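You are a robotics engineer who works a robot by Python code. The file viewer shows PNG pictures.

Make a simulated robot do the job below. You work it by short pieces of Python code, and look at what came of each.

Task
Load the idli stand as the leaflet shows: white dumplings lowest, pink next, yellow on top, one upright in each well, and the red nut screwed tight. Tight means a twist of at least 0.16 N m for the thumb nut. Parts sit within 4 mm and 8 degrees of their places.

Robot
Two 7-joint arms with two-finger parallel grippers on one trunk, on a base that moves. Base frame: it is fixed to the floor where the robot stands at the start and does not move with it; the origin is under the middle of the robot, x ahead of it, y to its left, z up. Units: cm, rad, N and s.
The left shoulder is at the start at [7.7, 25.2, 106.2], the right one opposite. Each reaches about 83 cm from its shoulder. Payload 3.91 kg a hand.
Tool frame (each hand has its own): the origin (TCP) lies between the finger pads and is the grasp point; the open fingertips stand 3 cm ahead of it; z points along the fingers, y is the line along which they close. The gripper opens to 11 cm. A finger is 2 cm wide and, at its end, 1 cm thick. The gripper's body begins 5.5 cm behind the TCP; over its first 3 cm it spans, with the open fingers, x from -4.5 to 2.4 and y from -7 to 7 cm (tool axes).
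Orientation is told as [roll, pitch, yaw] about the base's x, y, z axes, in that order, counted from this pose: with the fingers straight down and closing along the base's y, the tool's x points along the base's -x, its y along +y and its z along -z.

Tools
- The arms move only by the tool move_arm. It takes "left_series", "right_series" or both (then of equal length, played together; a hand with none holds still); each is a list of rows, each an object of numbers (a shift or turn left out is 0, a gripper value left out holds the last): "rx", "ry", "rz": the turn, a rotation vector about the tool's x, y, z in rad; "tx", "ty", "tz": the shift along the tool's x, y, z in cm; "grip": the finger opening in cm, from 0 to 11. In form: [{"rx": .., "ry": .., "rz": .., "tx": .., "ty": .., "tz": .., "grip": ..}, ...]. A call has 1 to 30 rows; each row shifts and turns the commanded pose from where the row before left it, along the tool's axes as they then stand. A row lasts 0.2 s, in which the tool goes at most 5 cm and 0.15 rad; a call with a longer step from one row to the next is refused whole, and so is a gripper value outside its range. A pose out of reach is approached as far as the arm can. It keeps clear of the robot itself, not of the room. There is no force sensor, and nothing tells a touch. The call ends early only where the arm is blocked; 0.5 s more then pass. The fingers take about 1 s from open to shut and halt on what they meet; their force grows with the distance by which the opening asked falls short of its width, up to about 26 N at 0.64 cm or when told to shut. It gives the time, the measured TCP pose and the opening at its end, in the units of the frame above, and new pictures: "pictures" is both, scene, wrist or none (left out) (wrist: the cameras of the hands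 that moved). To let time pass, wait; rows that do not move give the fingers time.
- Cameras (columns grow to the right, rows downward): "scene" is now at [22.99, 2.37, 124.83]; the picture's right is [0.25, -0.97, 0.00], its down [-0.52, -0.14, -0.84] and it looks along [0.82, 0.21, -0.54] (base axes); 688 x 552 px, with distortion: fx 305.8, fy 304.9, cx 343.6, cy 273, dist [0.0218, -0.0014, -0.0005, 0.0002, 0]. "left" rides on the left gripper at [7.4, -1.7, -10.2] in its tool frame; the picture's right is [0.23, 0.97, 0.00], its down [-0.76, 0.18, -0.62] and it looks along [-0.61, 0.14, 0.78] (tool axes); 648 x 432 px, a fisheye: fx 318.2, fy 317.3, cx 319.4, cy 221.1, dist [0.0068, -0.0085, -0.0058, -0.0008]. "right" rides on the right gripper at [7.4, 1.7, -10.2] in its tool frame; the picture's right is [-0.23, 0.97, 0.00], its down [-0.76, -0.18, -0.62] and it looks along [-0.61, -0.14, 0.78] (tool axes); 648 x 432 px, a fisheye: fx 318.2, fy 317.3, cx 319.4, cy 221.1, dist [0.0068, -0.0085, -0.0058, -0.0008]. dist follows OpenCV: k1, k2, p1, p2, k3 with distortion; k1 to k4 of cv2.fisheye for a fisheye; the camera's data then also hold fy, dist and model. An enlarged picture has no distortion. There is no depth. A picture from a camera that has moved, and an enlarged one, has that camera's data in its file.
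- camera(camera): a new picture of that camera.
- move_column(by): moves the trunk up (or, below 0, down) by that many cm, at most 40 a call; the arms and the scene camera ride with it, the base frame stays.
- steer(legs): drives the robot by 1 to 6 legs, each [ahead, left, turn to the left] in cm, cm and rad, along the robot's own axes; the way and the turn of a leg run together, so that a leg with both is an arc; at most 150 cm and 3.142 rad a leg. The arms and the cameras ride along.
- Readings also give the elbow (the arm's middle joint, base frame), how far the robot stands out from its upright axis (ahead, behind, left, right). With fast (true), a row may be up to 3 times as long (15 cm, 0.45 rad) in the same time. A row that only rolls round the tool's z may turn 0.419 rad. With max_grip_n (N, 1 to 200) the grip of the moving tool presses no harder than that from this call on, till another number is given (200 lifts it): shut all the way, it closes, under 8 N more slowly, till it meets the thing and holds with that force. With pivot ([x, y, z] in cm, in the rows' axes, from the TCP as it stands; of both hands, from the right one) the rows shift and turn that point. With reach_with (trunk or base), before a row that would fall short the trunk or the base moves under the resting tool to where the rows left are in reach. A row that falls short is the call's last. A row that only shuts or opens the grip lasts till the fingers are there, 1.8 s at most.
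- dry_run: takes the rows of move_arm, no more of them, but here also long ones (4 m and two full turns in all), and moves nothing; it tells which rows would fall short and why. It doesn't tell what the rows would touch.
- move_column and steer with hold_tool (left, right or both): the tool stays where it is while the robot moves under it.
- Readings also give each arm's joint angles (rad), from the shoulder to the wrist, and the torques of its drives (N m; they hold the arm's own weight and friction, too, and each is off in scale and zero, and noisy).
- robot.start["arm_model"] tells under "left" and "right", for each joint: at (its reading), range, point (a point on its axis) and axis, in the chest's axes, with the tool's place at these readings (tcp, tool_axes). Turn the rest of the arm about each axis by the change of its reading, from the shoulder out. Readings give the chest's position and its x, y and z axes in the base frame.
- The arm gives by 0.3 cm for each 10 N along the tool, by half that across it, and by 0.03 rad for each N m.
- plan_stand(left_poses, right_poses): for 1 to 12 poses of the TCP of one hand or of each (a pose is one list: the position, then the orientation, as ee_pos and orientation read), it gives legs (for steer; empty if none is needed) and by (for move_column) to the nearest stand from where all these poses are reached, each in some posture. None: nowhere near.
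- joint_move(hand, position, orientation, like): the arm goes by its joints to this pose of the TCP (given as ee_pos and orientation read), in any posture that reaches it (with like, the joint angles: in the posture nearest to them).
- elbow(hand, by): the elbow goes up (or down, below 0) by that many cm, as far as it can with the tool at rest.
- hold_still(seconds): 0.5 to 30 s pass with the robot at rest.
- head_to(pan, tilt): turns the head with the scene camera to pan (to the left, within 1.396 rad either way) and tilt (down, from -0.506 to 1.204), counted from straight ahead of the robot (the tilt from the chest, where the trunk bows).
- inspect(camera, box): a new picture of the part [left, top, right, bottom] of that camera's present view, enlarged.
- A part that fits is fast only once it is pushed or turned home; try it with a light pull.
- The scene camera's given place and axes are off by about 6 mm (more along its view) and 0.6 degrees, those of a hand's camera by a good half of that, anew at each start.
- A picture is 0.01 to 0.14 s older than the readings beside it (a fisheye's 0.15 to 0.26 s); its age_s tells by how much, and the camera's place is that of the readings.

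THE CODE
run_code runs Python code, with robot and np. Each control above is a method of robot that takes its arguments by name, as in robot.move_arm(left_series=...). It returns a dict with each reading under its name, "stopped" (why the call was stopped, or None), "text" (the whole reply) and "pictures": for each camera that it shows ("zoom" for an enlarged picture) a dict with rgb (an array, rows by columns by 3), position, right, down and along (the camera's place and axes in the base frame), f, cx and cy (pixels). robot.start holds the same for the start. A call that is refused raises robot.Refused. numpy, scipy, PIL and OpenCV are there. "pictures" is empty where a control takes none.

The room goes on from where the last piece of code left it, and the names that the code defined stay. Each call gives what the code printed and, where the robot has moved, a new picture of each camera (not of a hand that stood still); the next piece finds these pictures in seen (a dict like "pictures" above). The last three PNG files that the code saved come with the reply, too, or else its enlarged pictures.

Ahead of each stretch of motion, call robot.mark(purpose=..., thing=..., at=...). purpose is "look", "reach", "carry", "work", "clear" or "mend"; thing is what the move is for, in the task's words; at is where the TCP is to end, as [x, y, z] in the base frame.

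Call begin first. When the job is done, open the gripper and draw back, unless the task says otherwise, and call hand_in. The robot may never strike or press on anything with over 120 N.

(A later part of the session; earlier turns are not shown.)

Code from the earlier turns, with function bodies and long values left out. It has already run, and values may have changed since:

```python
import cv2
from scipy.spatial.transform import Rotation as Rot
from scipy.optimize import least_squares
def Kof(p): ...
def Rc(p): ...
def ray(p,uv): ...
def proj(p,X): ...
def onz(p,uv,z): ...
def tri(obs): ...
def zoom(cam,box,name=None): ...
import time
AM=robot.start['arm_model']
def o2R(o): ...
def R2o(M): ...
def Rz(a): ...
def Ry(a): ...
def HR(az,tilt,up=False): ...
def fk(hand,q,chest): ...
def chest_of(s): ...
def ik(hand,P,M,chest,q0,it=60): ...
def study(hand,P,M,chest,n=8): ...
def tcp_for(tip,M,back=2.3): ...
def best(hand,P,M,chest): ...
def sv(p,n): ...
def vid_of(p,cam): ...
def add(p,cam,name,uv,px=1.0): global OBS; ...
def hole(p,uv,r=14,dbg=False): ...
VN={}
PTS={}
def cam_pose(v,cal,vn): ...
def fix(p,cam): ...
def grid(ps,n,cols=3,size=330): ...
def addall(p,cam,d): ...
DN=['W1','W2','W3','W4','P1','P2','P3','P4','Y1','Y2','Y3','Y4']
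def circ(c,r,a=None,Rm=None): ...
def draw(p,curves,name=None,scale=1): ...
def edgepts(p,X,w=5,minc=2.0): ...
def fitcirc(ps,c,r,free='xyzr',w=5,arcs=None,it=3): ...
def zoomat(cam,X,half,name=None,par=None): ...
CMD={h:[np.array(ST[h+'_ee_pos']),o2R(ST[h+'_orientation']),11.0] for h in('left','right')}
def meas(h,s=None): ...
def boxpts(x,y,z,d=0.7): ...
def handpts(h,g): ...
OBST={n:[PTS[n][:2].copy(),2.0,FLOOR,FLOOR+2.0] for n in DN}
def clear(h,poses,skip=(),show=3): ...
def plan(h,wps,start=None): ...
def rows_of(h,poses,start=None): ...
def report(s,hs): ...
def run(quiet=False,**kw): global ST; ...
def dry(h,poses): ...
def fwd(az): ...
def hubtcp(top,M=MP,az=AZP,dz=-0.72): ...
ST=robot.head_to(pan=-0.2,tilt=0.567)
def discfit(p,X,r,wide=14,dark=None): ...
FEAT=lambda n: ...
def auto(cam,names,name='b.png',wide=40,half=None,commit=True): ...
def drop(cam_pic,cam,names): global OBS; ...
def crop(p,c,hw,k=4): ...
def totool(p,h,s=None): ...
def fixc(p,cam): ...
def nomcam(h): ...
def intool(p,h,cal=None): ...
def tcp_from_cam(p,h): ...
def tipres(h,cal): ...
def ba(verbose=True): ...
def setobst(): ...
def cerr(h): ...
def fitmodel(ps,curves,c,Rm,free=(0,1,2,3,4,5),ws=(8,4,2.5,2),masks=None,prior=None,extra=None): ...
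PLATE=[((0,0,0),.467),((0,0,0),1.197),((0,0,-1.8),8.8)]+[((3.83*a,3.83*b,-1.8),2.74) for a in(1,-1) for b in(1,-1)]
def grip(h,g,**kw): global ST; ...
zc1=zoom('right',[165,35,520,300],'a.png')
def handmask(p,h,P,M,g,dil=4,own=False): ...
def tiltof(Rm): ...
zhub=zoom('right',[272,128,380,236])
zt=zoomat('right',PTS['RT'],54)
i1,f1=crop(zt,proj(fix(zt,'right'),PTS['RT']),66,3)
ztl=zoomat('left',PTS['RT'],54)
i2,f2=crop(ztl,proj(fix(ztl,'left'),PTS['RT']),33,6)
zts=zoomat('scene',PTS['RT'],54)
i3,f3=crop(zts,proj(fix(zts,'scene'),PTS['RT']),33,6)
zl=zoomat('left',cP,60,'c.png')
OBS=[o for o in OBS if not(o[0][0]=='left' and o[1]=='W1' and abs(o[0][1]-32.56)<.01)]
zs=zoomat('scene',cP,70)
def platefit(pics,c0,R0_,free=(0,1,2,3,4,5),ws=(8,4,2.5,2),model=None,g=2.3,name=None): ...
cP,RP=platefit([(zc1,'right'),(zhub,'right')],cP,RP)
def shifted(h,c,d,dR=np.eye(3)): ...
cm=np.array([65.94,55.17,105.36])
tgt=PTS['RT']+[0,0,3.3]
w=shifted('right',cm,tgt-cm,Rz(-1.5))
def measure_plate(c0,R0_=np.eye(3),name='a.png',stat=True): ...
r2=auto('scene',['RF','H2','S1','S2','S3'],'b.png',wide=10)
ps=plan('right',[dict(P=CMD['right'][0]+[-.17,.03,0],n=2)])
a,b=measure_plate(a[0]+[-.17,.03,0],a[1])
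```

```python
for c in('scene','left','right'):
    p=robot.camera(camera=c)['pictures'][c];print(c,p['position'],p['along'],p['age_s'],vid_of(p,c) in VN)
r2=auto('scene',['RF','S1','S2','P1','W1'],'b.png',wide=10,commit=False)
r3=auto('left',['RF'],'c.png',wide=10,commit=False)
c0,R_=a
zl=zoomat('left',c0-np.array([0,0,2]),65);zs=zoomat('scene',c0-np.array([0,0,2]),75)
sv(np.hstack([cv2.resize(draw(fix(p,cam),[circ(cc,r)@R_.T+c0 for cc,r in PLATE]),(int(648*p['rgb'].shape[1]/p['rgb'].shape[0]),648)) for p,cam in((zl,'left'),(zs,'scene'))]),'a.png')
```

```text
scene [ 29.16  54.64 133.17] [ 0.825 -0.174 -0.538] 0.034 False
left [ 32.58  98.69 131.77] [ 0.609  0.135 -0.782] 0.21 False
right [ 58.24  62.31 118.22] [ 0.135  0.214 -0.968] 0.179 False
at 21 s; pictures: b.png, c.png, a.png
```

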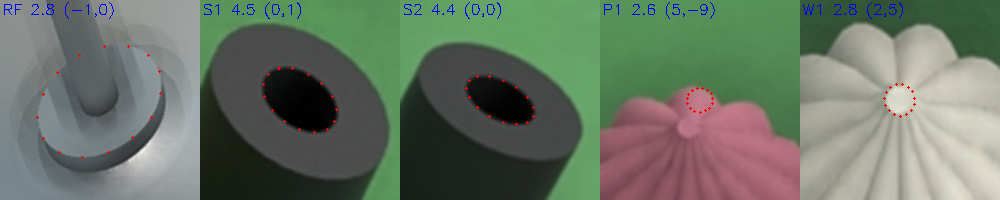

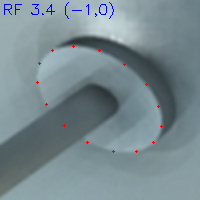

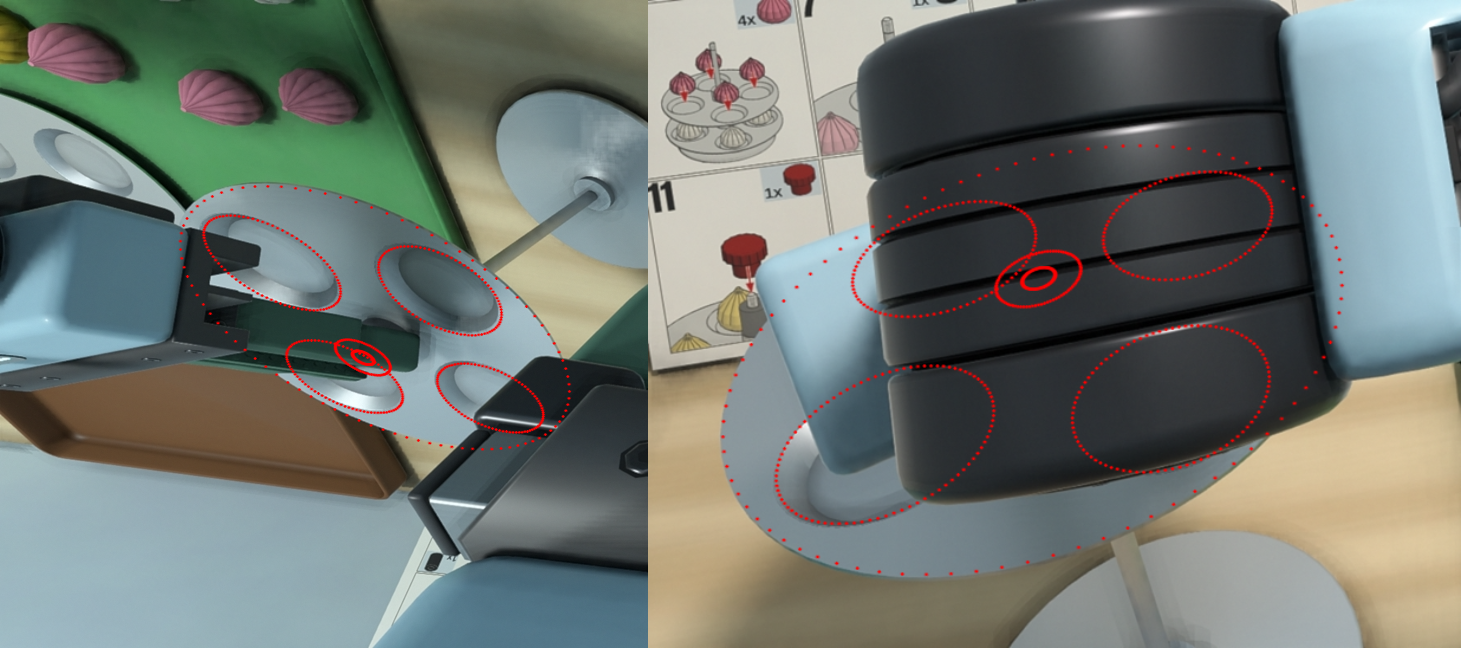

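```python
def statfit(c0,R_,name='a.png',model=None,half=(65,75),dz=2,g=2.3,ws=(6,4,2.5,2)):
    model=model or PLATE
    pr=robot.camera(camera='right')['pictures']['right'];pc,mc=tcp_from_cam(pr,'right')
    zl=fix(zoomat('left',c0-np.array([0,0,dz]),half[0]),'left');zs=fix(zoomat('scene',c0-np.array([0,0,dz]),half[1]),'scene')
    def mask(p):
        im=cv2.GaussianBlur(p['rgb'],(0,0),1.5).astype(int);hm=handmask(p,'right',pc,mc,g,dil=0)>0
        dark=(im.max(2)<85)|((im[...,2]-im[...,0])>38)|((im[...,1]-im[...,0]>18)&(im[...,1]-im[...,2]>5)&hm)
        return cv2.dilate((dark&hm).astype(np.uint8),np.ones((11,11),np.uint8))
    c,Rm,q=fitmodel([zl,zs],model,c0,R_,free=(0,1,2),masks=[mask(zl),mask(zs)],ws=ws)
    print('fixed cameras',c,q,'to rod',c-PTS['RT'])
    if name: sv(np.hstack([cv2.resize(draw(p,[circ(cc,r)@Rm.T+c for cc,r in model]),(int(648*p['rgb'].shape[1]/p['rgb'].shape[0]),648)) for p in (zl,zs)]),name)
    return c
a,_=measure_plate(c0,R_,stat=False)
cs=statfit(*a)
```

```text
['right', 'right'] [ 61.78   65.745 104.641] (array([ 0.  , -0.01]), np.float64(0.0)) (699, np.float64(0.24), np.float64(0.97)) in tool [-0.045 -0.049  2.06 ] to rod [-0.002  0.02   3.223]
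fixed cameras [ 61.576  65.716 104.69 ] (462, np.float64(0.34), np.float64(0.93)) to rod [-0.206 -0.009  3.271]
at 21 s; pictures: a.png
```

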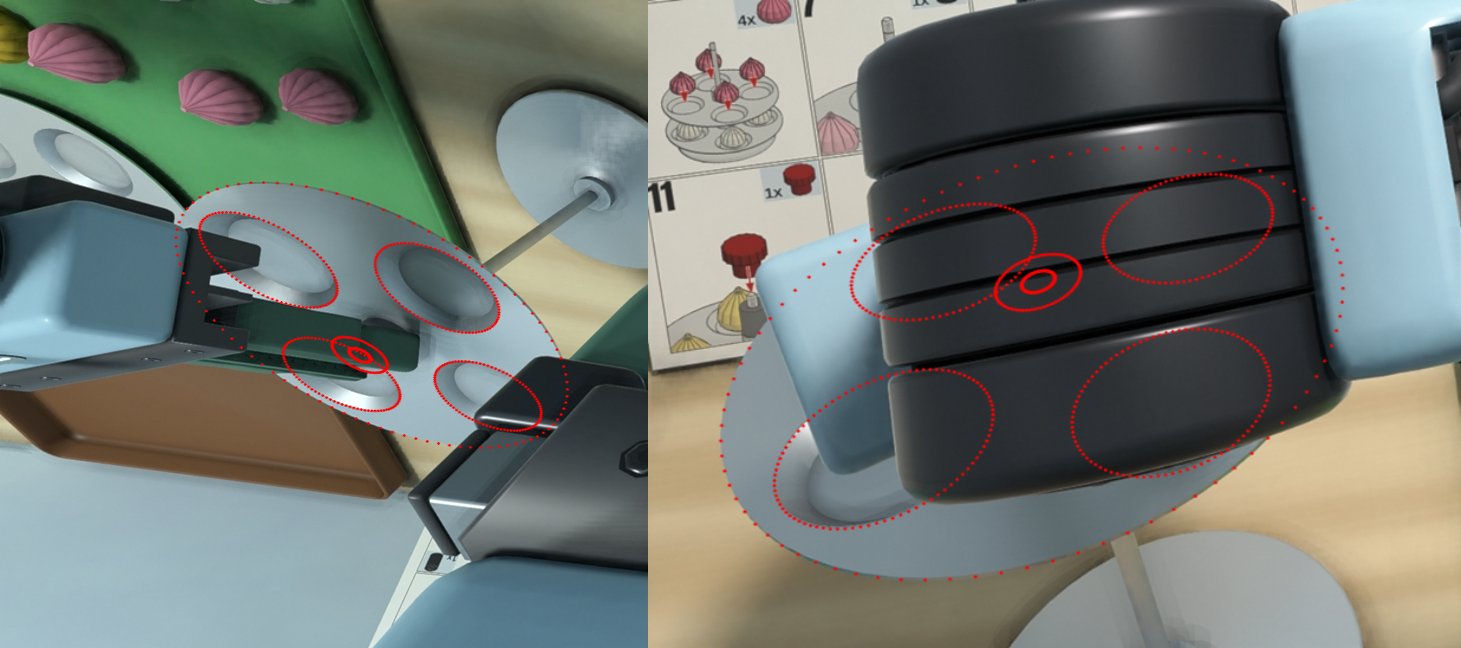

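```python
c0,R_=a
zs=fix(zoomat('scene',c0+[-7.5,3.5,-1.8],54),'scene');zl=fix(zoomat('left',c0+[-3,5,-1.8],54),'left')
aa=np.linspace(0,2*np.pi,60)
u=proj(zs,c0+[-8.6,1.5,-1.8]);i1,_=crop(dict(rgb=zs['rgb']),u,50,6);i1b,_=crop(dict(rgb=draw(zs,[circ(c0+[0,0,-1.8],8.8,aa)])),u,50,6)
u=proj(zl,c0+[-5.5,6.8,-1.8]);i2,_=crop(dict(rgb=draw(zl,[circ(c0+[0,0,-1.8],8.8,aa)])),u,50,6)
sv(np.hstack([i1b,i2]),'a.png')
print(zs['f'],np.linalg.norm(c0+[-8.6,1.5,-1.8]-zs['position']),zl['f'])
draw(zl,[circ(cc,r)@R_.T+c0 for cc,r in PLATE],'b.png')
```

```text
1559.3 40.55483761027038 888.7
at 21 s; pictures: a.png, b.png
```

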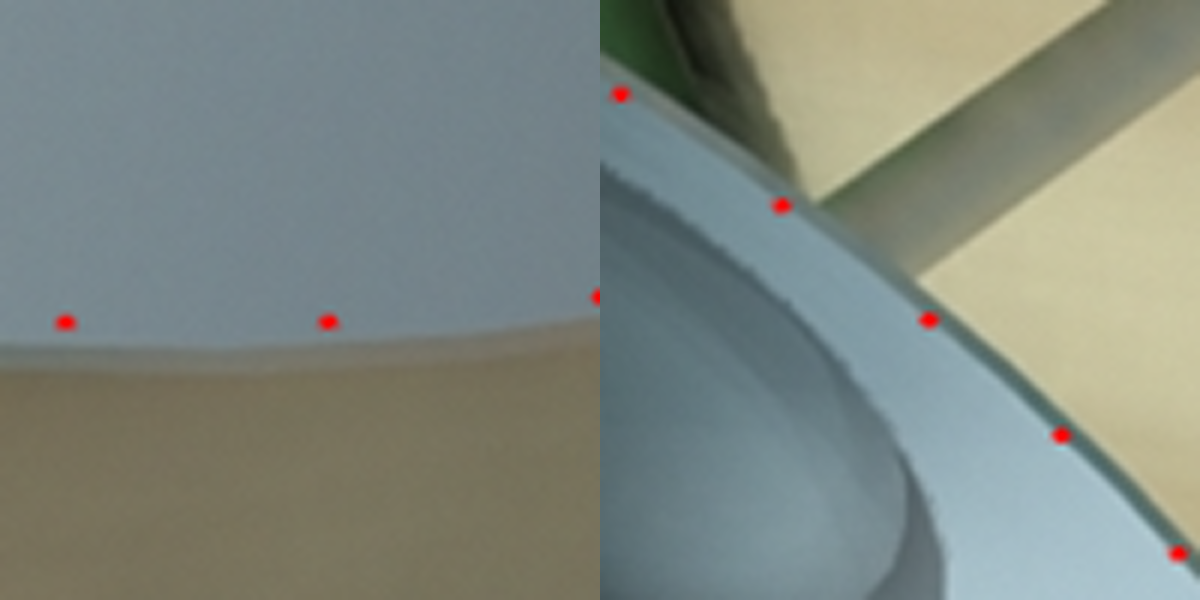

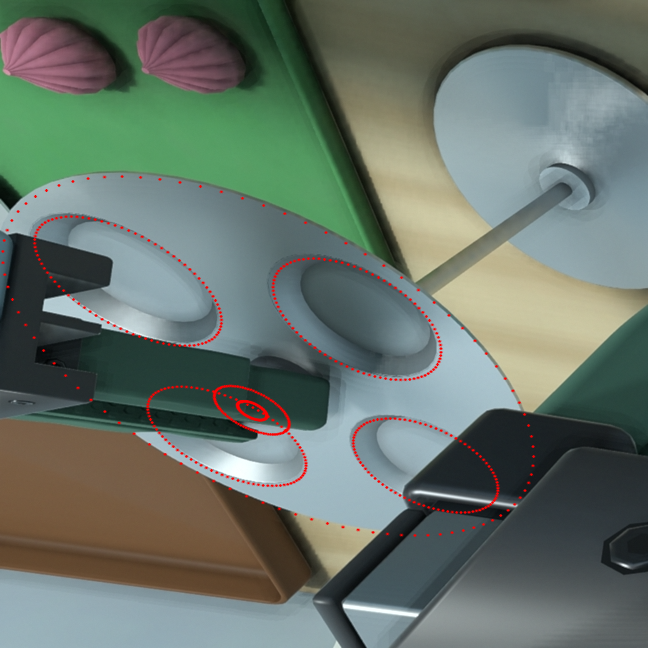

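```python
def fitmodel(ps,curves,c,Rm,free=(0,1,2,3,4,5),ws=(8,4,2.5,2),masks=None,zprior=None):
    c=np.array(c,float);Rm=np.array(Rm);free=list(free);a=np.linspace(0,2*np.pi,160,endpoint=False);cz=c[2]
    for w in ws:
        E=[]
        for i,p in enumerate(ps):
            for cc,r in curves:
                X=circ(cc,r,a)@Rm.T+c;uv=proj(p,X)
                if np.ptp(uv,axis=0).max()<10: continue
                e=edgepts(p,X,w,1.2)
                if masks and masks[i] is not None and len(e): e=e[masks[i][e[:,1].astype(int),e[:,0].astype(int)]==0]
                if r>8 and len(e)>3:   # the rim's side face shows on the near side: leave that part out
                    Q=onz(p,e,(Rm@np.array(cc)+c)[2]);n=Q-(Rm@np.array(cc)+c);n/=np.linalg.norm(n,axis=1)[:,None];v=p['position']-Q;v/=np.linalg.norm(v,axis=1)[:,None]
                    e=e[(n*v).sum(1)<0.12]
                if len(e)>3: E.append((p,np.atleast_2d(ray(p,e)),np.array(cc,float),r,e))
        def f(y):
            x=np.zeros(6);x[free]=y;R2=Rot.from_rotvec(x[3:]).as_matrix()@Rm;c2=c+x[:3];out=[]
            for p,d,cc,r,e in E:
                o=R2.T@(p['position']-c2)-cc;dl=d@R2;t=-o[2]/dl[:,2];Q=o+dl*t[:,None];rr=np.linalg.norm(Q[:,:2],axis=1)
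                n=np.c_[Q[:,:2]/rr[:,None],0*rr];tg=np.c_[-n[:,1],n[:,0],0*rr];m=np.cross(dl,tg);m/=np.linalg.norm(m,axis=1)[:,None]
                out.append((rr-r)*np.abs((m*n).sum(1))/t*p['f'])
            return np.concatenate(out)
        s=least_squares(f,np.zeros(len(free)),loss='cauchy',f_scale=max(.4,w/5),x_scale=np.array([1,1,1,.1,.1,.1])[free])
        x=np.zeros(6);x[free]=s.x;Rm=Rot.from_rotvec(x[3:]).as_matrix()@Rm;c=c+x[:3]
    return c,Rm,([sum(len(x[4]) for x in E if x[0] is p) for p in ps],float(np.median(np.abs(s.fun)).round(2)),float((np.abs(s.fun)<1).mean().round(2)))
def statfit(c0,R_,name='a.png',model=None,half=(56,75),dz=2,g=2.3,ws=(6,4,2.5,2)):
    model=model or PLATE
    pr=robot.camera(camera='right')['pictures']['right'];pc,mc=tcp_from_cam(pr,'right')
    zl=fix(zoomat('left',c0-np.array([0,0,dz]),half[0]),'left');zs=fix(zoomat('scene',c0-np.array([0,0,dz]),half[1]),'scene')
    def mask(p):
        im=cv2.GaussianBlur(p['rgb'],(0,0),1.5).astype(int);hm=handmask(p,'right',pc,mc,g,dil=0)>0
        dark=(im.max(2)<85)|((im[...,2]-im[...,0])>38)|((im[...,1]-im[...,0]>18)&(im[...,1]-im[...,2]>5)&hm)
        return cv2.dilate((dark&hm).astype(np.uint8),np.ones((11,11),np.uint8))
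    c,Rm,q=fitmodel([zl,zs],model,c0,R_,free=(0,1,2),masks=[mask(zl),mask(zs)],ws=ws)
    print('fixed cameras',c,q,'to rod',c-PTS['RT'])
    if name: sv(np.hstack([cv2.resize(draw(p,[circ(cc,r)@Rm.T+c for cc,r in model]),(int(648*p['rgb'].shape[1]/p['rgb'].shape[0]),648)) for p in (zl,zs)]),name)
    return c
r2=auto('scene',['RF','S1','S2'],'b.png',wide=6)
r3=auto('left',['RF'],'c.png',wide=6)
ba(['RT'])
cs=statfit(*a)
```

```text
rms 0.64 view noise [0.029 0.012 0.011 0.257 0.353 0.407] tips [-0.2 -0.2  0.  -0.6] [-0.4 -0.7 -0.1  0.7]
scene [0.094 0.339 0.074] [ 1.855 12.861  1.33 ]
left [-0.013  0.114 -0.146] [-0.144  2.636  4.274]
right [-0.317  0.051  0.845] [-0.478  3.11  -2.926]
RT [ 61.782  65.724 101.419] [0.05 0.04 0.09]
fixed cameras [ 61.567  65.725 104.664] ([471, 65], 0.35, 0.99) to rod [-0.215  0.001  3.245]
at 21 s; pictures: b.png, c.png, a.png
```

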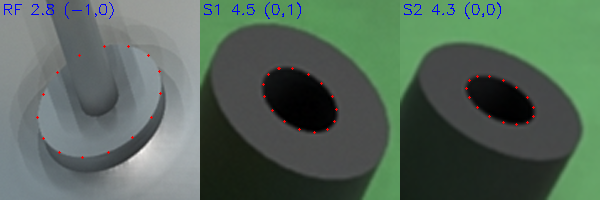

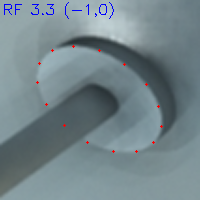

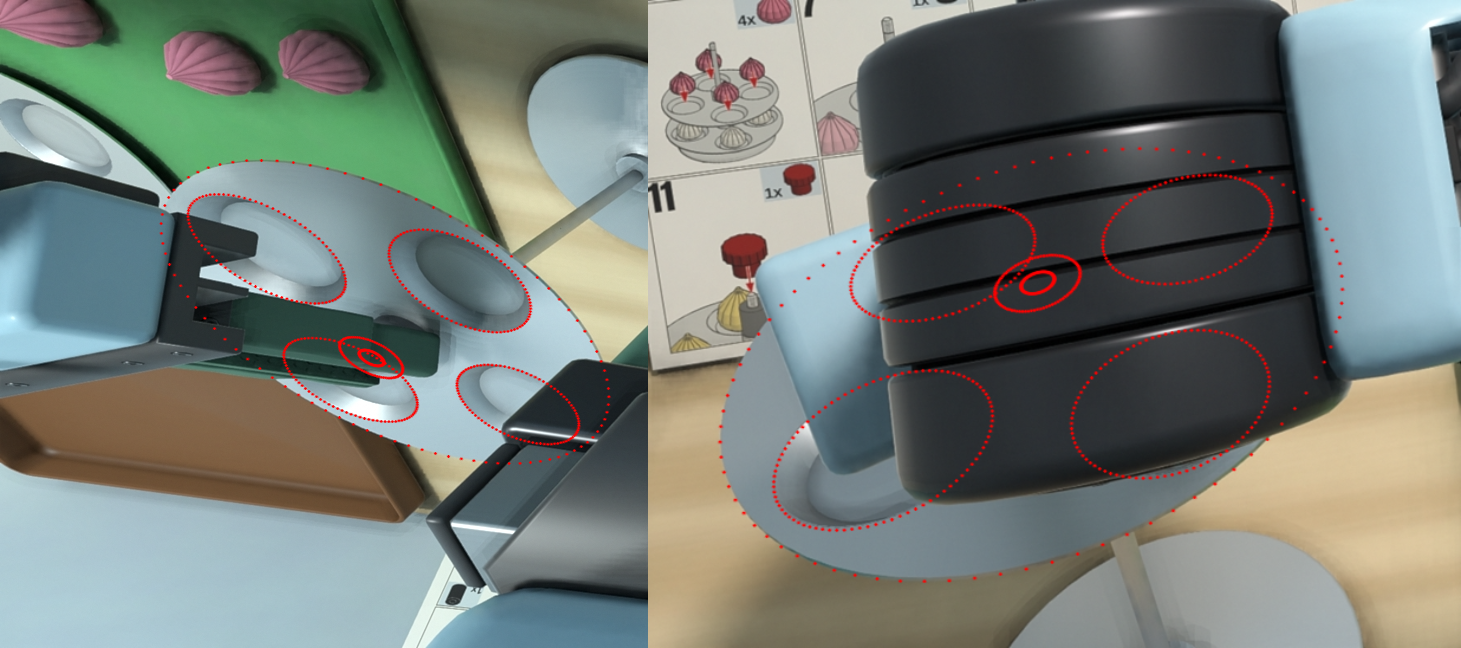

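```python
ps=plan('right',[dict(P=CMD['right'][0]+[.11,0,-.25],n=2)])
s=run(right=ps);time.sleep(.4);cerr('right')
a,_=measure_plate(cs+[.1,0,-.25],a[1],stat=False)
cs=statfit(*a)
```

```text
right t 21.8 stopped None pos [ 60.31  65.19 105.72] err [ 0.003  0.003 -0.011] rot err [ 1.305  3.468 -0.499] grip 2.18 
  q [2.093, 0.166, -1.51, 1.873, 0.806, -1.393, -1.791] elbow [47.84, 28.85, 116.52] tq [24.83, -0.18, 7.57, -2.47, -0.53, 0.25, 0.1]
right cam-implied err [ 0.066 -0.102 -0.102] [ 0.635  3.498 -0.901]
['right', 'right'] [ 61.77   65.747 104.267] (array([0.19, 0.05]), np.float64(0.1)) ([669, 277], 0.24, 0.97) in tool [-0.044 -0.048  2.059] to rod [-0.012  0.023  2.848]
fixed cameras [ 61.66   65.735 104.431] ([463, 87], 0.29, 0.98) to rod [-0.122  0.011  3.012]
at 22 s; pictures: scene, right, a.png
```

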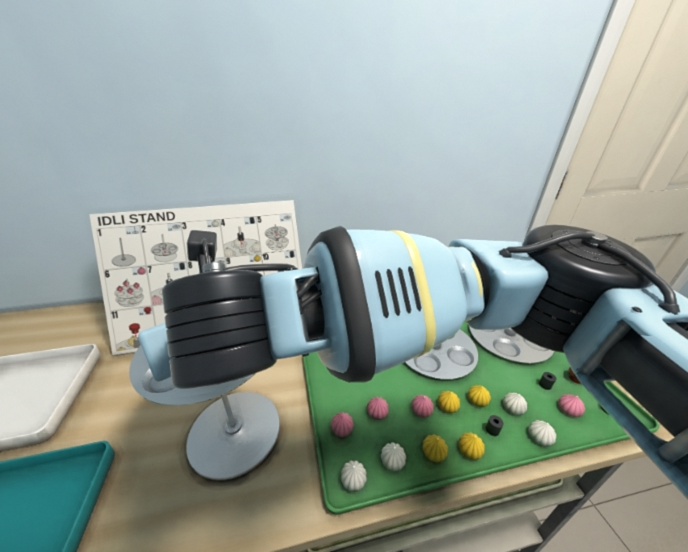

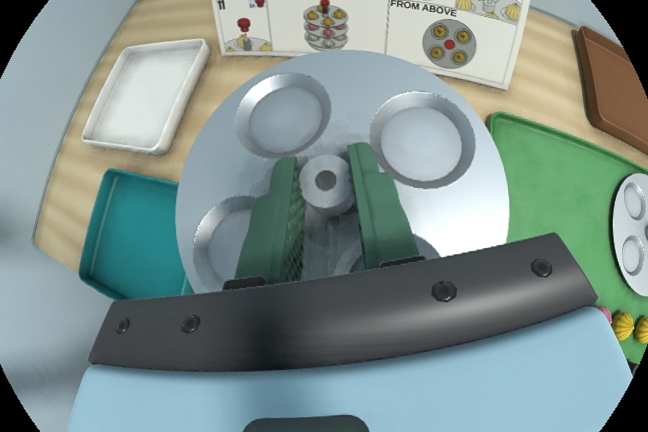

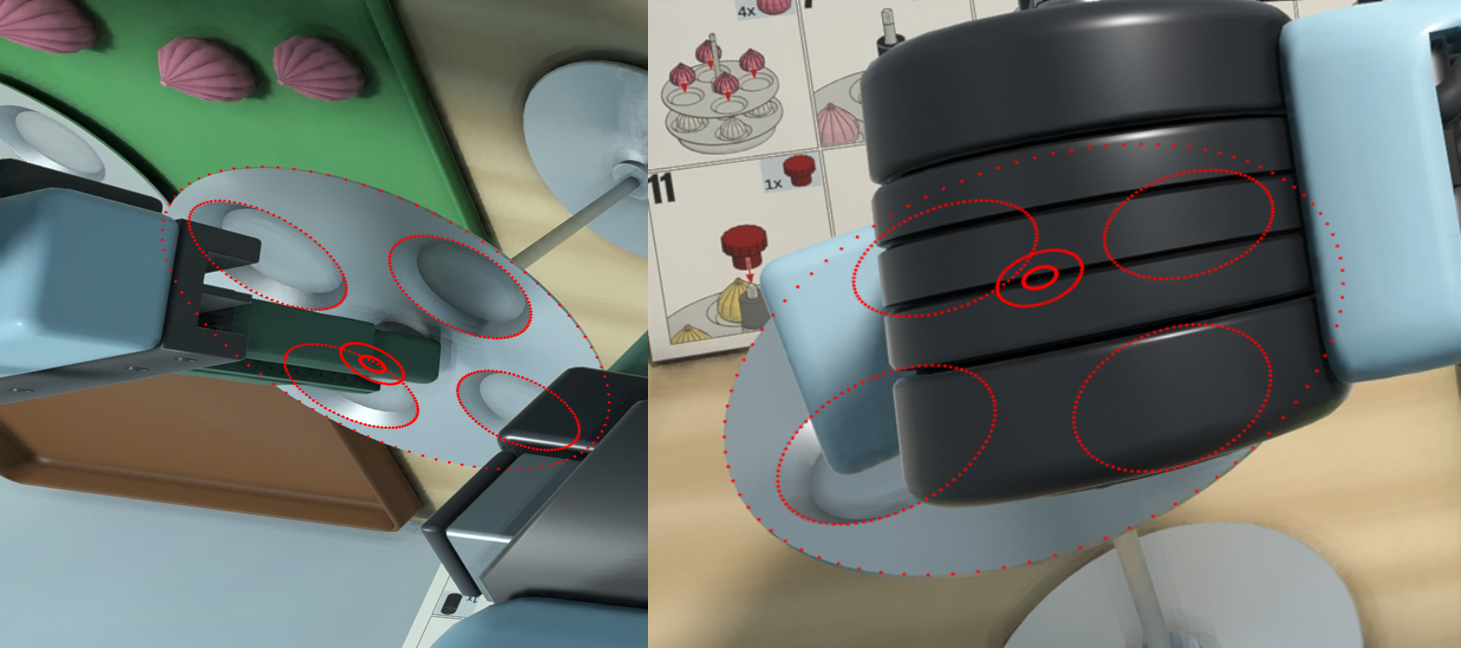

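```python
P=CMD['right'][0]
ps=plan('right',[dict(P=P+[.08,0,-.1],n=1),dict(P=P+[.08,0,-.9],v=.27)])
s=run(right=ps);time.sleep(.3)
a,_=measure_plate(cs+[.08,0,-.9],a[1],stat=False)
cs=statfit(cs+[.08,0,-.9],a[1],name=None)
z=zoom('right',[272,128,380,236],'b.png')
```

```text
right t 22.9 stopped None pos [ 60.41  65.12 104.92] err [ 0.023 -0.067  0.089] rot err [-0.864  3.619 -2.795] grip 2.18 
  q [2.079, 0.169, -1.522, 1.873, 0.787, -1.382, -1.785] elbow [47.95, 28.65, 115.8] tq [24.09, 0.72, 7.42, -1.2, -0.63, 0.31, 0.23]
['right', 'right'] [ 61.899  65.65  103.555] (array([0.1 , 0.01]), np.float64(0.2)) ([661, 275], 0.24, 0.97) in tool [-0.045 -0.048  2.059] to rod [ 0.117 -0.074  2.136]
fixed cameras [ 61.915  65.63  103.656] ([474, 55], 0.26, 0.95) to rod [ 0.133 -0.095  2.237]
at 23 s; pictures: scene, right, b.png
```

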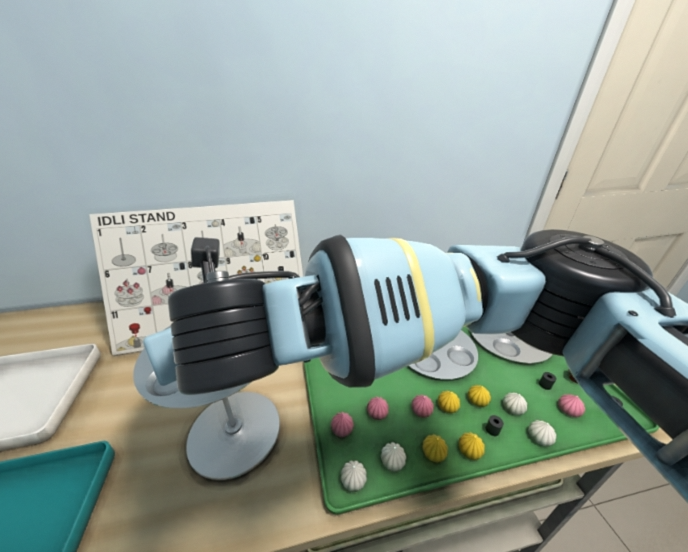

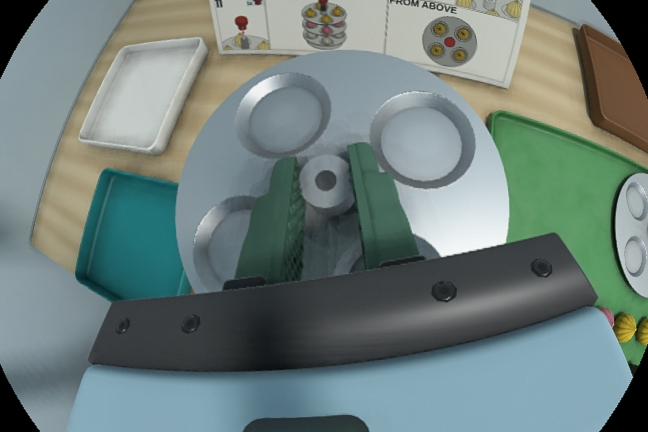

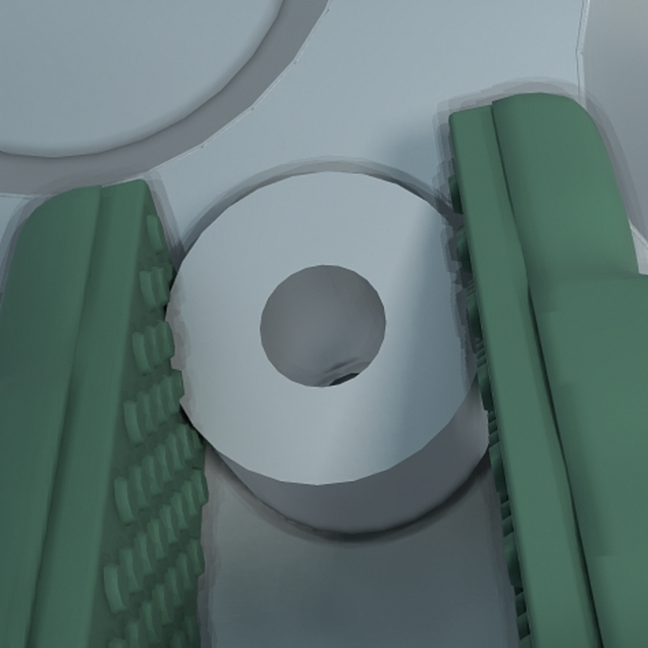

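```python
z=zoom('right',[308,163,344,199]);im=z['rgb'].astype(float);im=np.clip((im-40)*2.2,0,255).astype(np.uint8)
zt_=intool(z,'right');pc,mc=tcp_from_cam(z,'right');ct=mc.T@(a[0]-pc);Rt=mc.T@a[1]
sv(np.hstack([im,draw(dict(zt_,rgb=im),[circ((0,0,-d),r)@Rt.T+ct for d,r in((0,.467),(2.0,.467),(2.8,.467),(2.24,.3))])]),'a.png')
r2=auto('scene',['RF','S1','S2'],'b.png',wide=10,commit=False)
r3=auto('left',['RF'],'c.png',wide=10,commit=False)
```

```text
at 23 s; pictures: a.png, b.png, c.png
```

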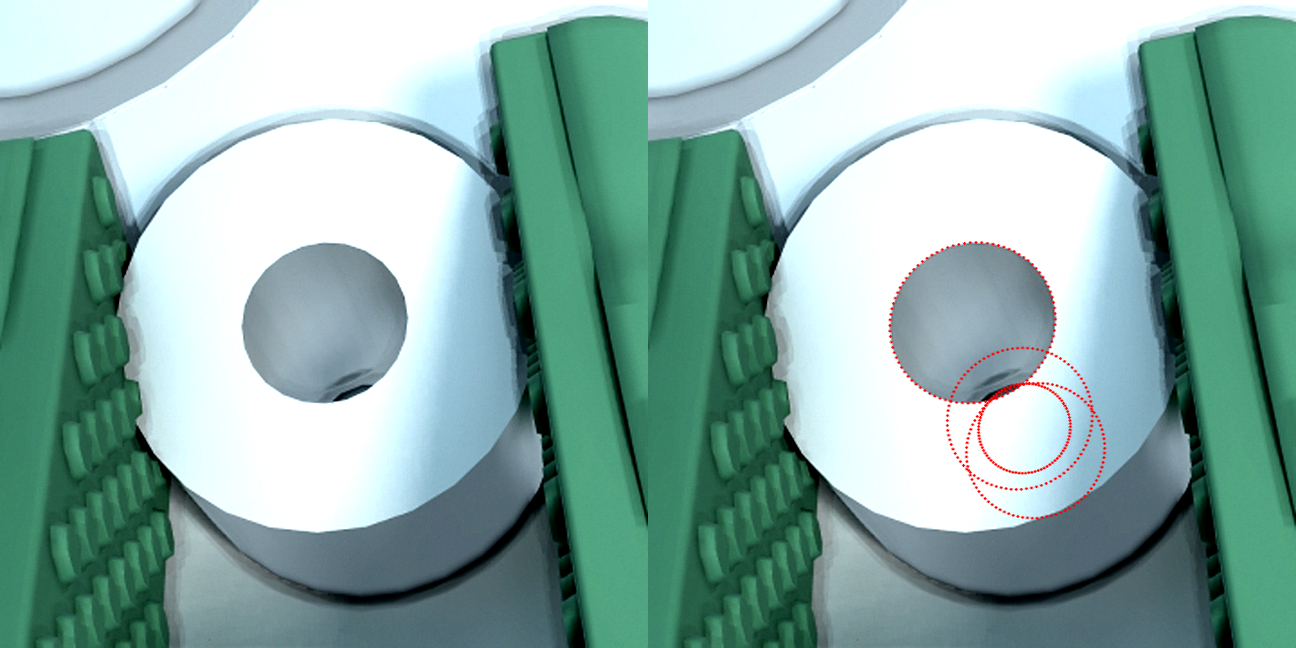

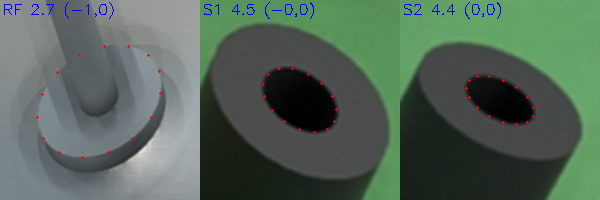

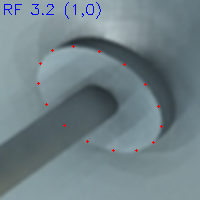

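```python
P=CMD['right'][0]
ps=plan('right',[dict(P=P+[-.07,.05,-.5],n=1),dict(P=P+[-.07,.05,-3.0],v=.85)])
s=run(right=ps);time.sleep(.3)
a,_=measure_plate(cs+[-.07,.05,-3.0],a[1],stat=False)
cs=statfit(cs+[-.07,.05,-3.0],a[1],name=None)
z=zoom('right',[272,128,380,236],'b.png')
```

```text
right t 24.1 stopped None pos [ 60.32  65.19 101.8 ] err [ 0.003 -0.047 -0.031] rot err [ 0.514  5.305 -0.502] grip 2.18 
  q [2.03, 0.168, -1.566, 1.876, 0.719, -1.361, -1.756] elbow [48.53, 28.23, 113.85] tq [24.48, -0.09, 7.02, -1.07, -0.61, 0.24, 0.22]
['right', 'right'] [ 61.894  65.689 100.396] (array([0.03, 0.03]), np.float64(0.1)) ([650, 254], 0.24, 0.92) in tool [-0.045 -0.048  2.06 ] to rod [ 0.112 -0.035 -1.023]
fixed cameras [ 61.926  65.611 100.746] ([443, 48], 0.17, 0.97) to rod [ 0.143 -0.113 -0.673]
at 24 s; pictures: scene, right, b.png
```

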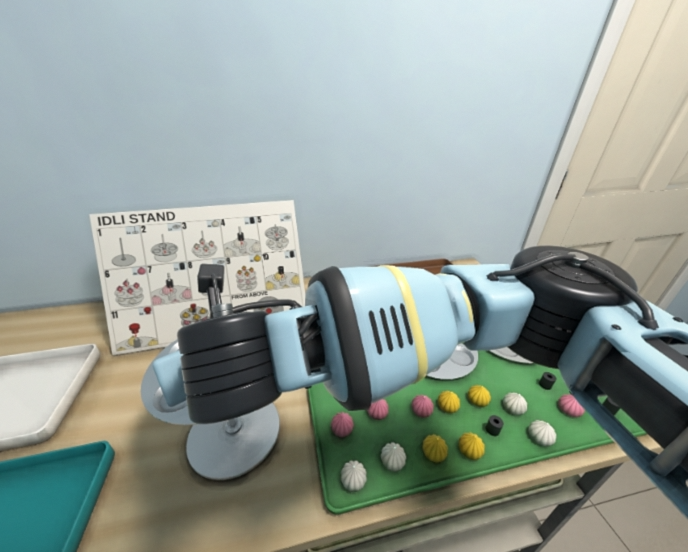

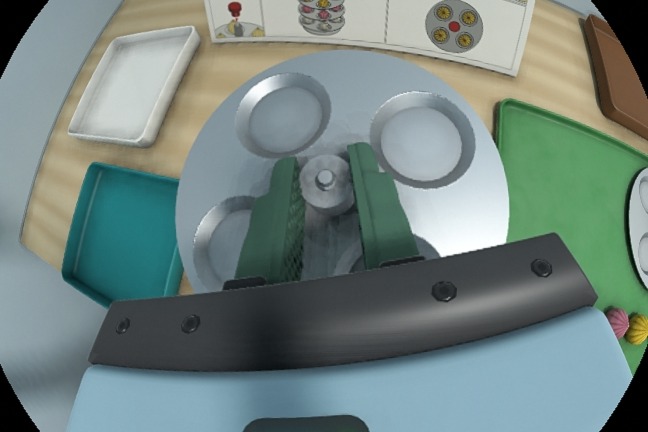

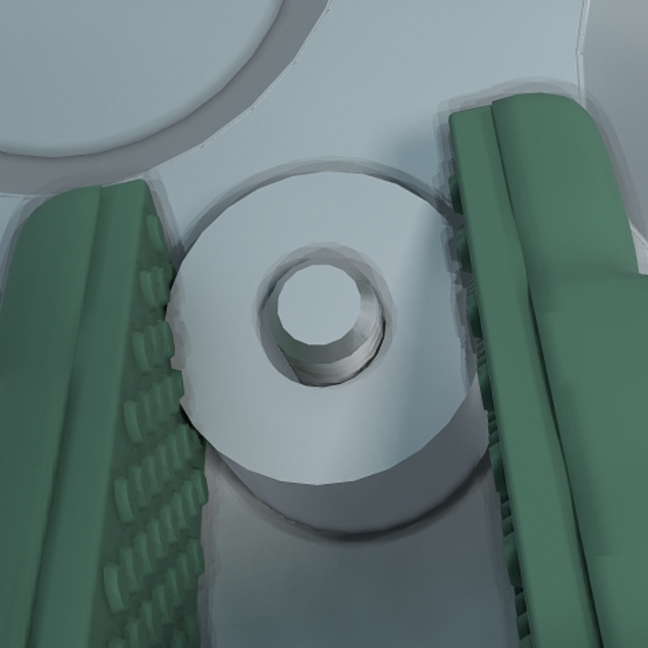

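```python
P=CMD['right'][0]
ps=plan('right',[dict(P=P+[-.09,.05,-1.2],n=1),dict(P=P+[-.09,.05,-12.9],v=1.7),dict(P=P+[-.09,.05,-13.85],v=.5)])
s=run(right=ps);time.sleep(.3)
a,_=measure_plate(cs+[-.09,.05,-13.85],a[1],stat=False)
cs=statfit(cs+[-.09,.05,-13.85],a[1],name='a.png')
print(cs-PTS['RF'])
z=zoom('right',[272,128,380,236],'b.png')
```

```text
right t 26.3 stopped None pos [60.31 65.29 88.21] err [0.083 0.003 0.229] rot err [-1.635 -1.075 -3.858] grip 2.18 
  q [1.803, 0.148, -1.752, 1.785, 0.417, -1.237, -1.648] elbow [46.75, 29.07, 105.63] tq [21.61, -2.05, 6.71, 2.04, -0.18, 0.68, 0.18]
['right', 'right'] [61.815 65.808 86.66 ] (array([-0.06,  0.08]), np.float64(-0.0)) ([594, 205], 0.24, 0.91) in tool [-0.043 -0.047  2.059] to rod [  0.033   0.084 -14.759]
fixed cameras [61.818 65.631 87.008] ([445, 192], 0.27, 0.89) to rod [  0.035  -0.093 -14.411]
[ 0.03 -0.09  2.95]
at 26 s; pictures: scene, right, a.png, b.png
```

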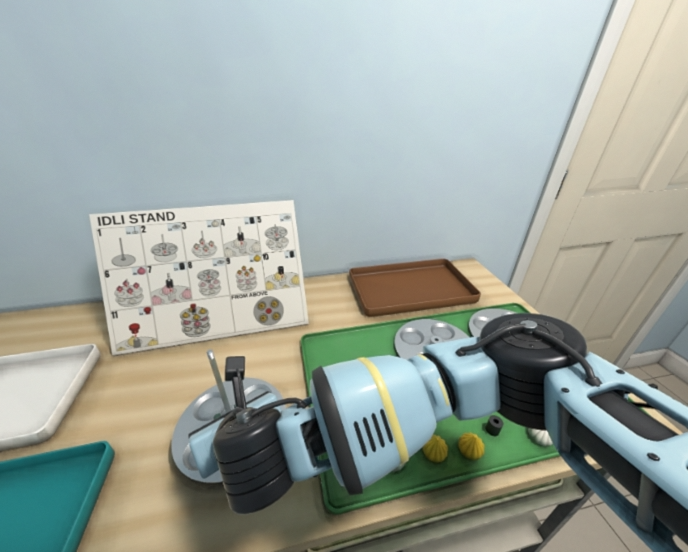

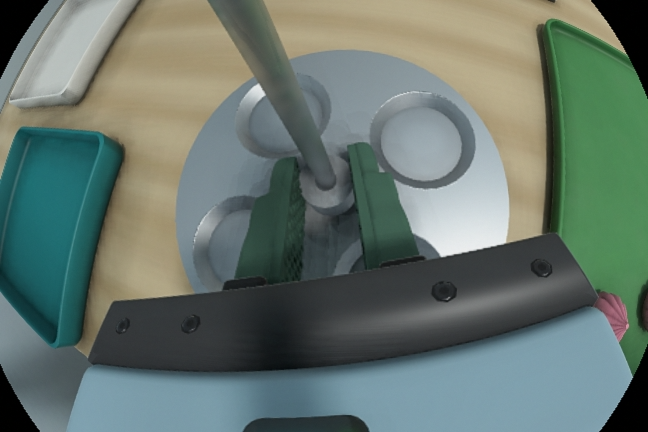

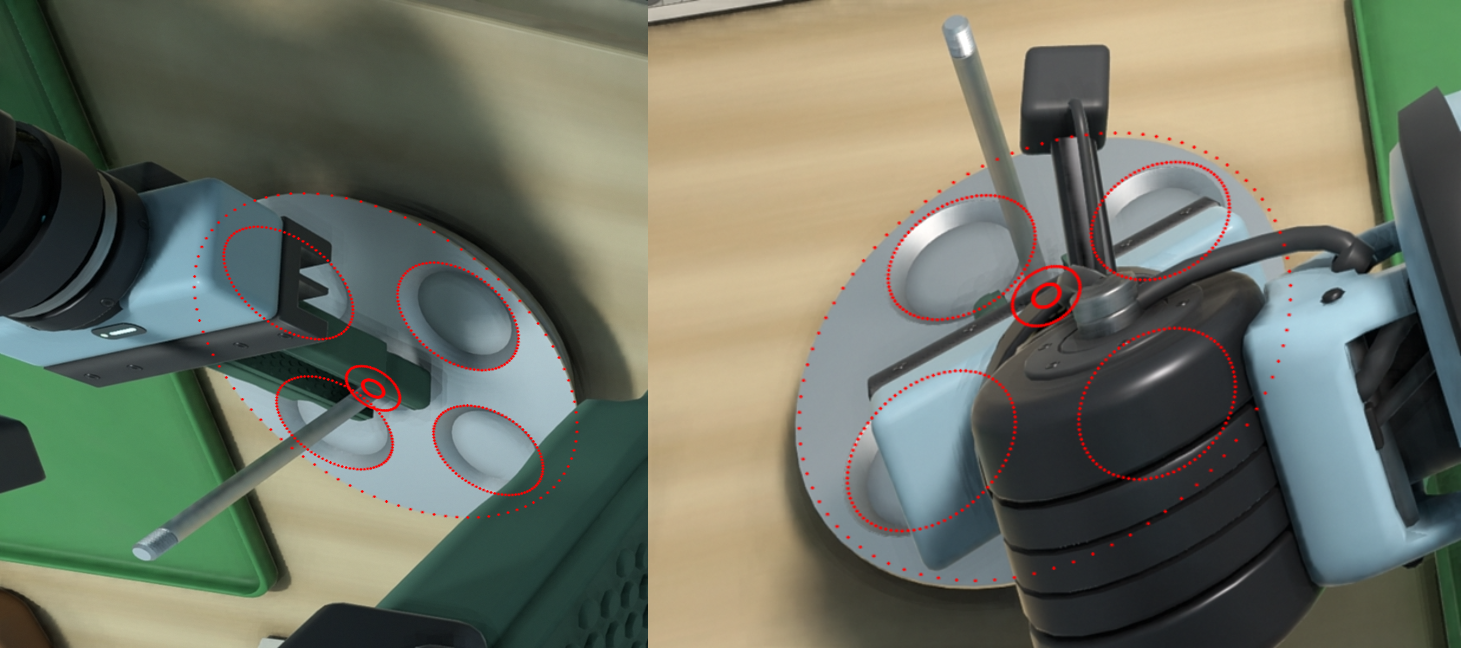

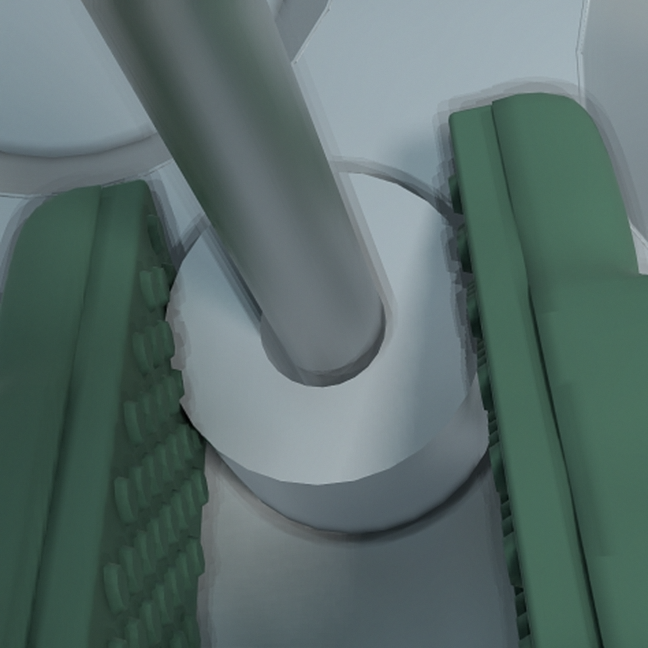

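```python
def HRr(az,tilt,roll): return HR(az,tilt)@Rz(roll)
def dumptcp(xy,zb,az,tilt,low=0.8,ahead=0.35):
    "TCP for a dumpling with its axis at xy and its bottom at zb; low: height of the fingertips' lowest corner over its bottom"
    M=HR(az,tilt);t=np.radians(tilt)
    tip=np.array([xy[0],xy[1],zb+low+np.sin(t)])+fwd(az)*(np.cos(t)-ahead)
    return tip-3*M[:,2],M
def jsim(h,poses,every=3):
    "follow the path with the model, least joint motion"
    q=np.array(ST[h+'_joint angles'],float);ch=chest_of(ST);rg=np.array(AM[h]['range']);worst=9;ez=999;em=0
    for P,M,g in poses:
        q,e,er,pts=ik(h,P,M,ch,q,8);worst=min(worst,np.minimum(q-rg[:,0],rg[:,1]-q).min());ez=min(ez,pts[3][2]);em=max(em,e)
    print(' model: margin',round(worst,2),'lowest elbow',round(ez,1),'miss',round(em,2),'end q',q.round(2))
FLOOR=np.mean([PTS[n][2] for n in('S1','S2','S3')])-2.6;setobst();print('floor',FLOOR,'tips',np.mean([PTS[n][2] for n in DN]))
del OBST['H1'],OBST['H1p']
OBST['pl1']=[PTS['RT'][:2].copy(),8.8,82,PTS['RF'][2]+1.0]
for az in(0,10,20,30):
    for n in('W4','W3'):
        P,M=dumptcp(PTS[n],FLOOR,az,20);print(n,az,end='');clear('right',[(P,M,5.6)],skip=(n,n+'t','table'),show=1)
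P0=CMD['right'][0];G,M=dumptcp(PTS['W4'],FLOOR,5,20)
wp=[dict(P=P0-4.5*fwd(25)+[0,0,3.5],g=4.4,v=2.5,r=3),dict(P=[55,52,96],M=HRr(20,44,-150),r=6),dict(P=[52,32,97],M=HRr(12,32,-75),g=5.6,r=8),dict(P=G+[0,0,5],M=M,r=3),dict(P=G,v=1.6)]
ps=plan('right',wp,start=(P0,CMD['right'][1],4.2));print(len(ps));clear('right',ps,skip=('W4','W4t'));jsim('right',ps)
```

```text
floor 82.25304551138272 tips 85.90118892013913
W4 0 clearance [(('fingers', 'S1'), (2.27, 0))] [(('body', 'P4t'), (6.93, 0))]
W3 0 clearance [(('fingers', 'Y4'), (-0.01, 0))] [(('body', 'W4t'), (4.71, 0))]
W4 10 clearance [(('fingers', 'S1'), (2.36, 0))] [(('body', 'P4t'), (6.48, 0))]
W3 10 clearance [(('fingers', 'Y4'), (0.34, 0))] [(('body', 'W4t'), (4.71, 0))]
W4 20 clearance [(('fingers', 'W3'), (2.23, 0))] [(('body', 'P4t'), (5.97, 0))]
W3 20 clearance [(('fingers', 'Y4'), (0.91, 0))] [(('body', 'W4t'), (4.71, 0))]
W4 30 clearance [(('fingers', 'W3'), (1.69, 0))] [(('body', 'P4t'), (5.39, 0))]
W3 30 clearance [(('fingers', 'Y4'), (1.54, 0))] [(('body', 'W4t'), (4.71, 0))]
30
 clearance [(('fingers', 'table'), (0.8, 29)), (('fingers', 'rod'), (1.67, 0)), (('fingers', 'pl1'), (1.75, 0))] [(('body', 'rod'), (3.6, 0)), (('body', 'pl1'), (4.9, 0)), (('body', 'P4t'), (6.71, 29))]
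 model: margin 0.06 lowest elbow 105.2 miss 0.0 end q [ 1.19  1.52 -1.04  2.22  1.11 -1.07  0.7 ]
at 26 s; pictures: none, as the robot has not moved
```

```python
robot.mark(purpose='clear',thing='first plate',at=(P0-4.5*fwd(25)+[0,0,3.5]).round(1).tolist())
grip('right',4.2)
G,M=dumptcp(PTS['W4'],FLOOR,10,20)
wp=[dict(P=P0-4*fwd(25)+[0,0,3.5],g=4.4,v=2.5,r=3),dict(P=[57,51,96],M=HRr(22,44,-150),r=6),dict(P=[56,31,97],M=HRr(15,31,-75),g=5.6,r=8),dict(P=G+[0,0,5],M=M,r=3),dict(P=G,v=1.6)]
ps=plan('right',wp);print(len(ps));clear('right',ps,skip=('W4','W4t'));jsim('right',ps);dry('right',ps)
```

```text
right grip 4.17 t 26.8 None
30
 clearance [(('fingers', 'table'), (0.8, 29)), (('fingers', 'rod'), (1.63, 0)), (('fingers', 'pl1'), (1.82, 0))] [(('body', 'rod'), (3.5, 0)), (('body', 'pl1'), (4.92, 0)), (('body', 'P4t'), (6.48, 29))]
 model: margin 0.19 lowest elbow 106.5 miss 0.0 end q [ 1.28  1.53 -1.14  2.2   1.16 -1.03  0.59]
every row is in reach
at 27 s; pictures: scene, right
```

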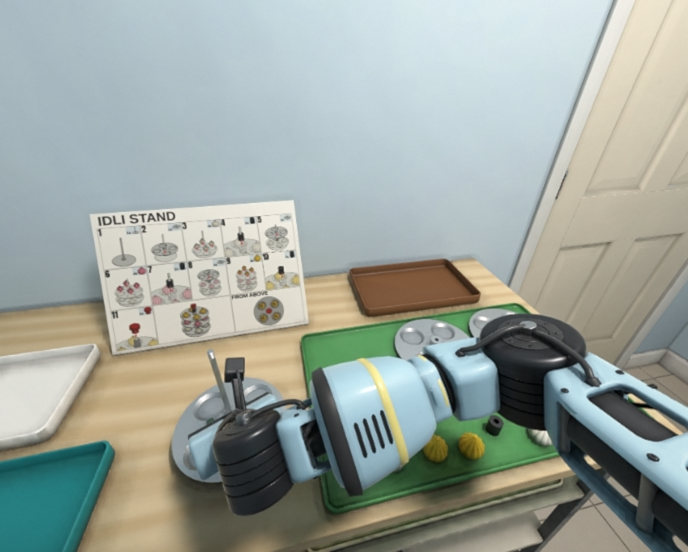

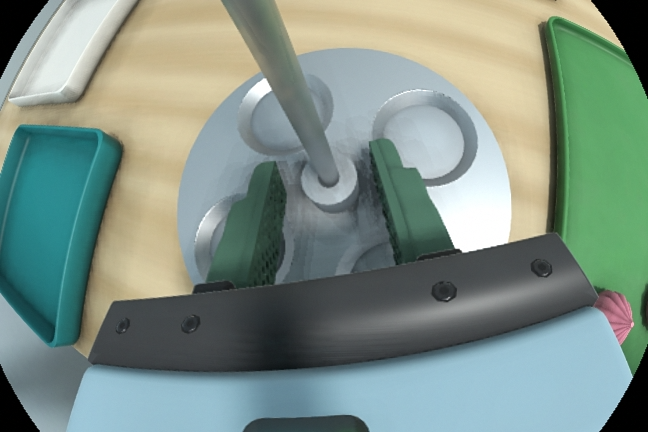

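```python
robot.mark(purpose='reach',thing='white dumpling',at=G.round(1).tolist())
s=run(right=ps);time.sleep(.3)
z=zoom('right',[230,100,430,300],'a.png')
def fitplate_static(top,Rm=np.eye(3),name='b.png',cams=('scene','left'),half=60):
    pf=[fix(zoomat(c,np.array(top)-[0,0,2],half),c) for c in cams]
    c,R2,q=fitmodel(pf,PLATE,top,Rm,ws=(8,5,3,2))
    print('plate',c,tiltof(R2),q)
    sv(np.hstack([cv2.resize(draw(p,[circ(cc,r)@R2.T+c for cc,r in PLATE]),(int(600*p['rgb'].shape[1]/p['rgb'].shape[0]),600)) for p in pf]),name)
    return c,R2
PL1=fitplate_static(PTS['RF']+[0,0,2.8])
```

```text
right t 33.3 stopped None pos [49.73 16.18 88.46] err [0.055 0.125 2.246] rot err [-33.662 -48.837  -0.813] grip 5.7 
  q [1.236, 1.539, -1.063, 2.239, 1.115, -1.054, 0.618] elbow [18.42, -1.87, 113.01] tq [-11.21, 3.03, -6.92, -3.5, 1.68, -1.1, 0.71]
plate [61.916 65.833 86.58 ] (array([-0.14, -0.18]), np.float64(0.1)) ([961, 865], 0.24, 0.94)
at 33 s; pictures: scene, right, a.png, b.png
```

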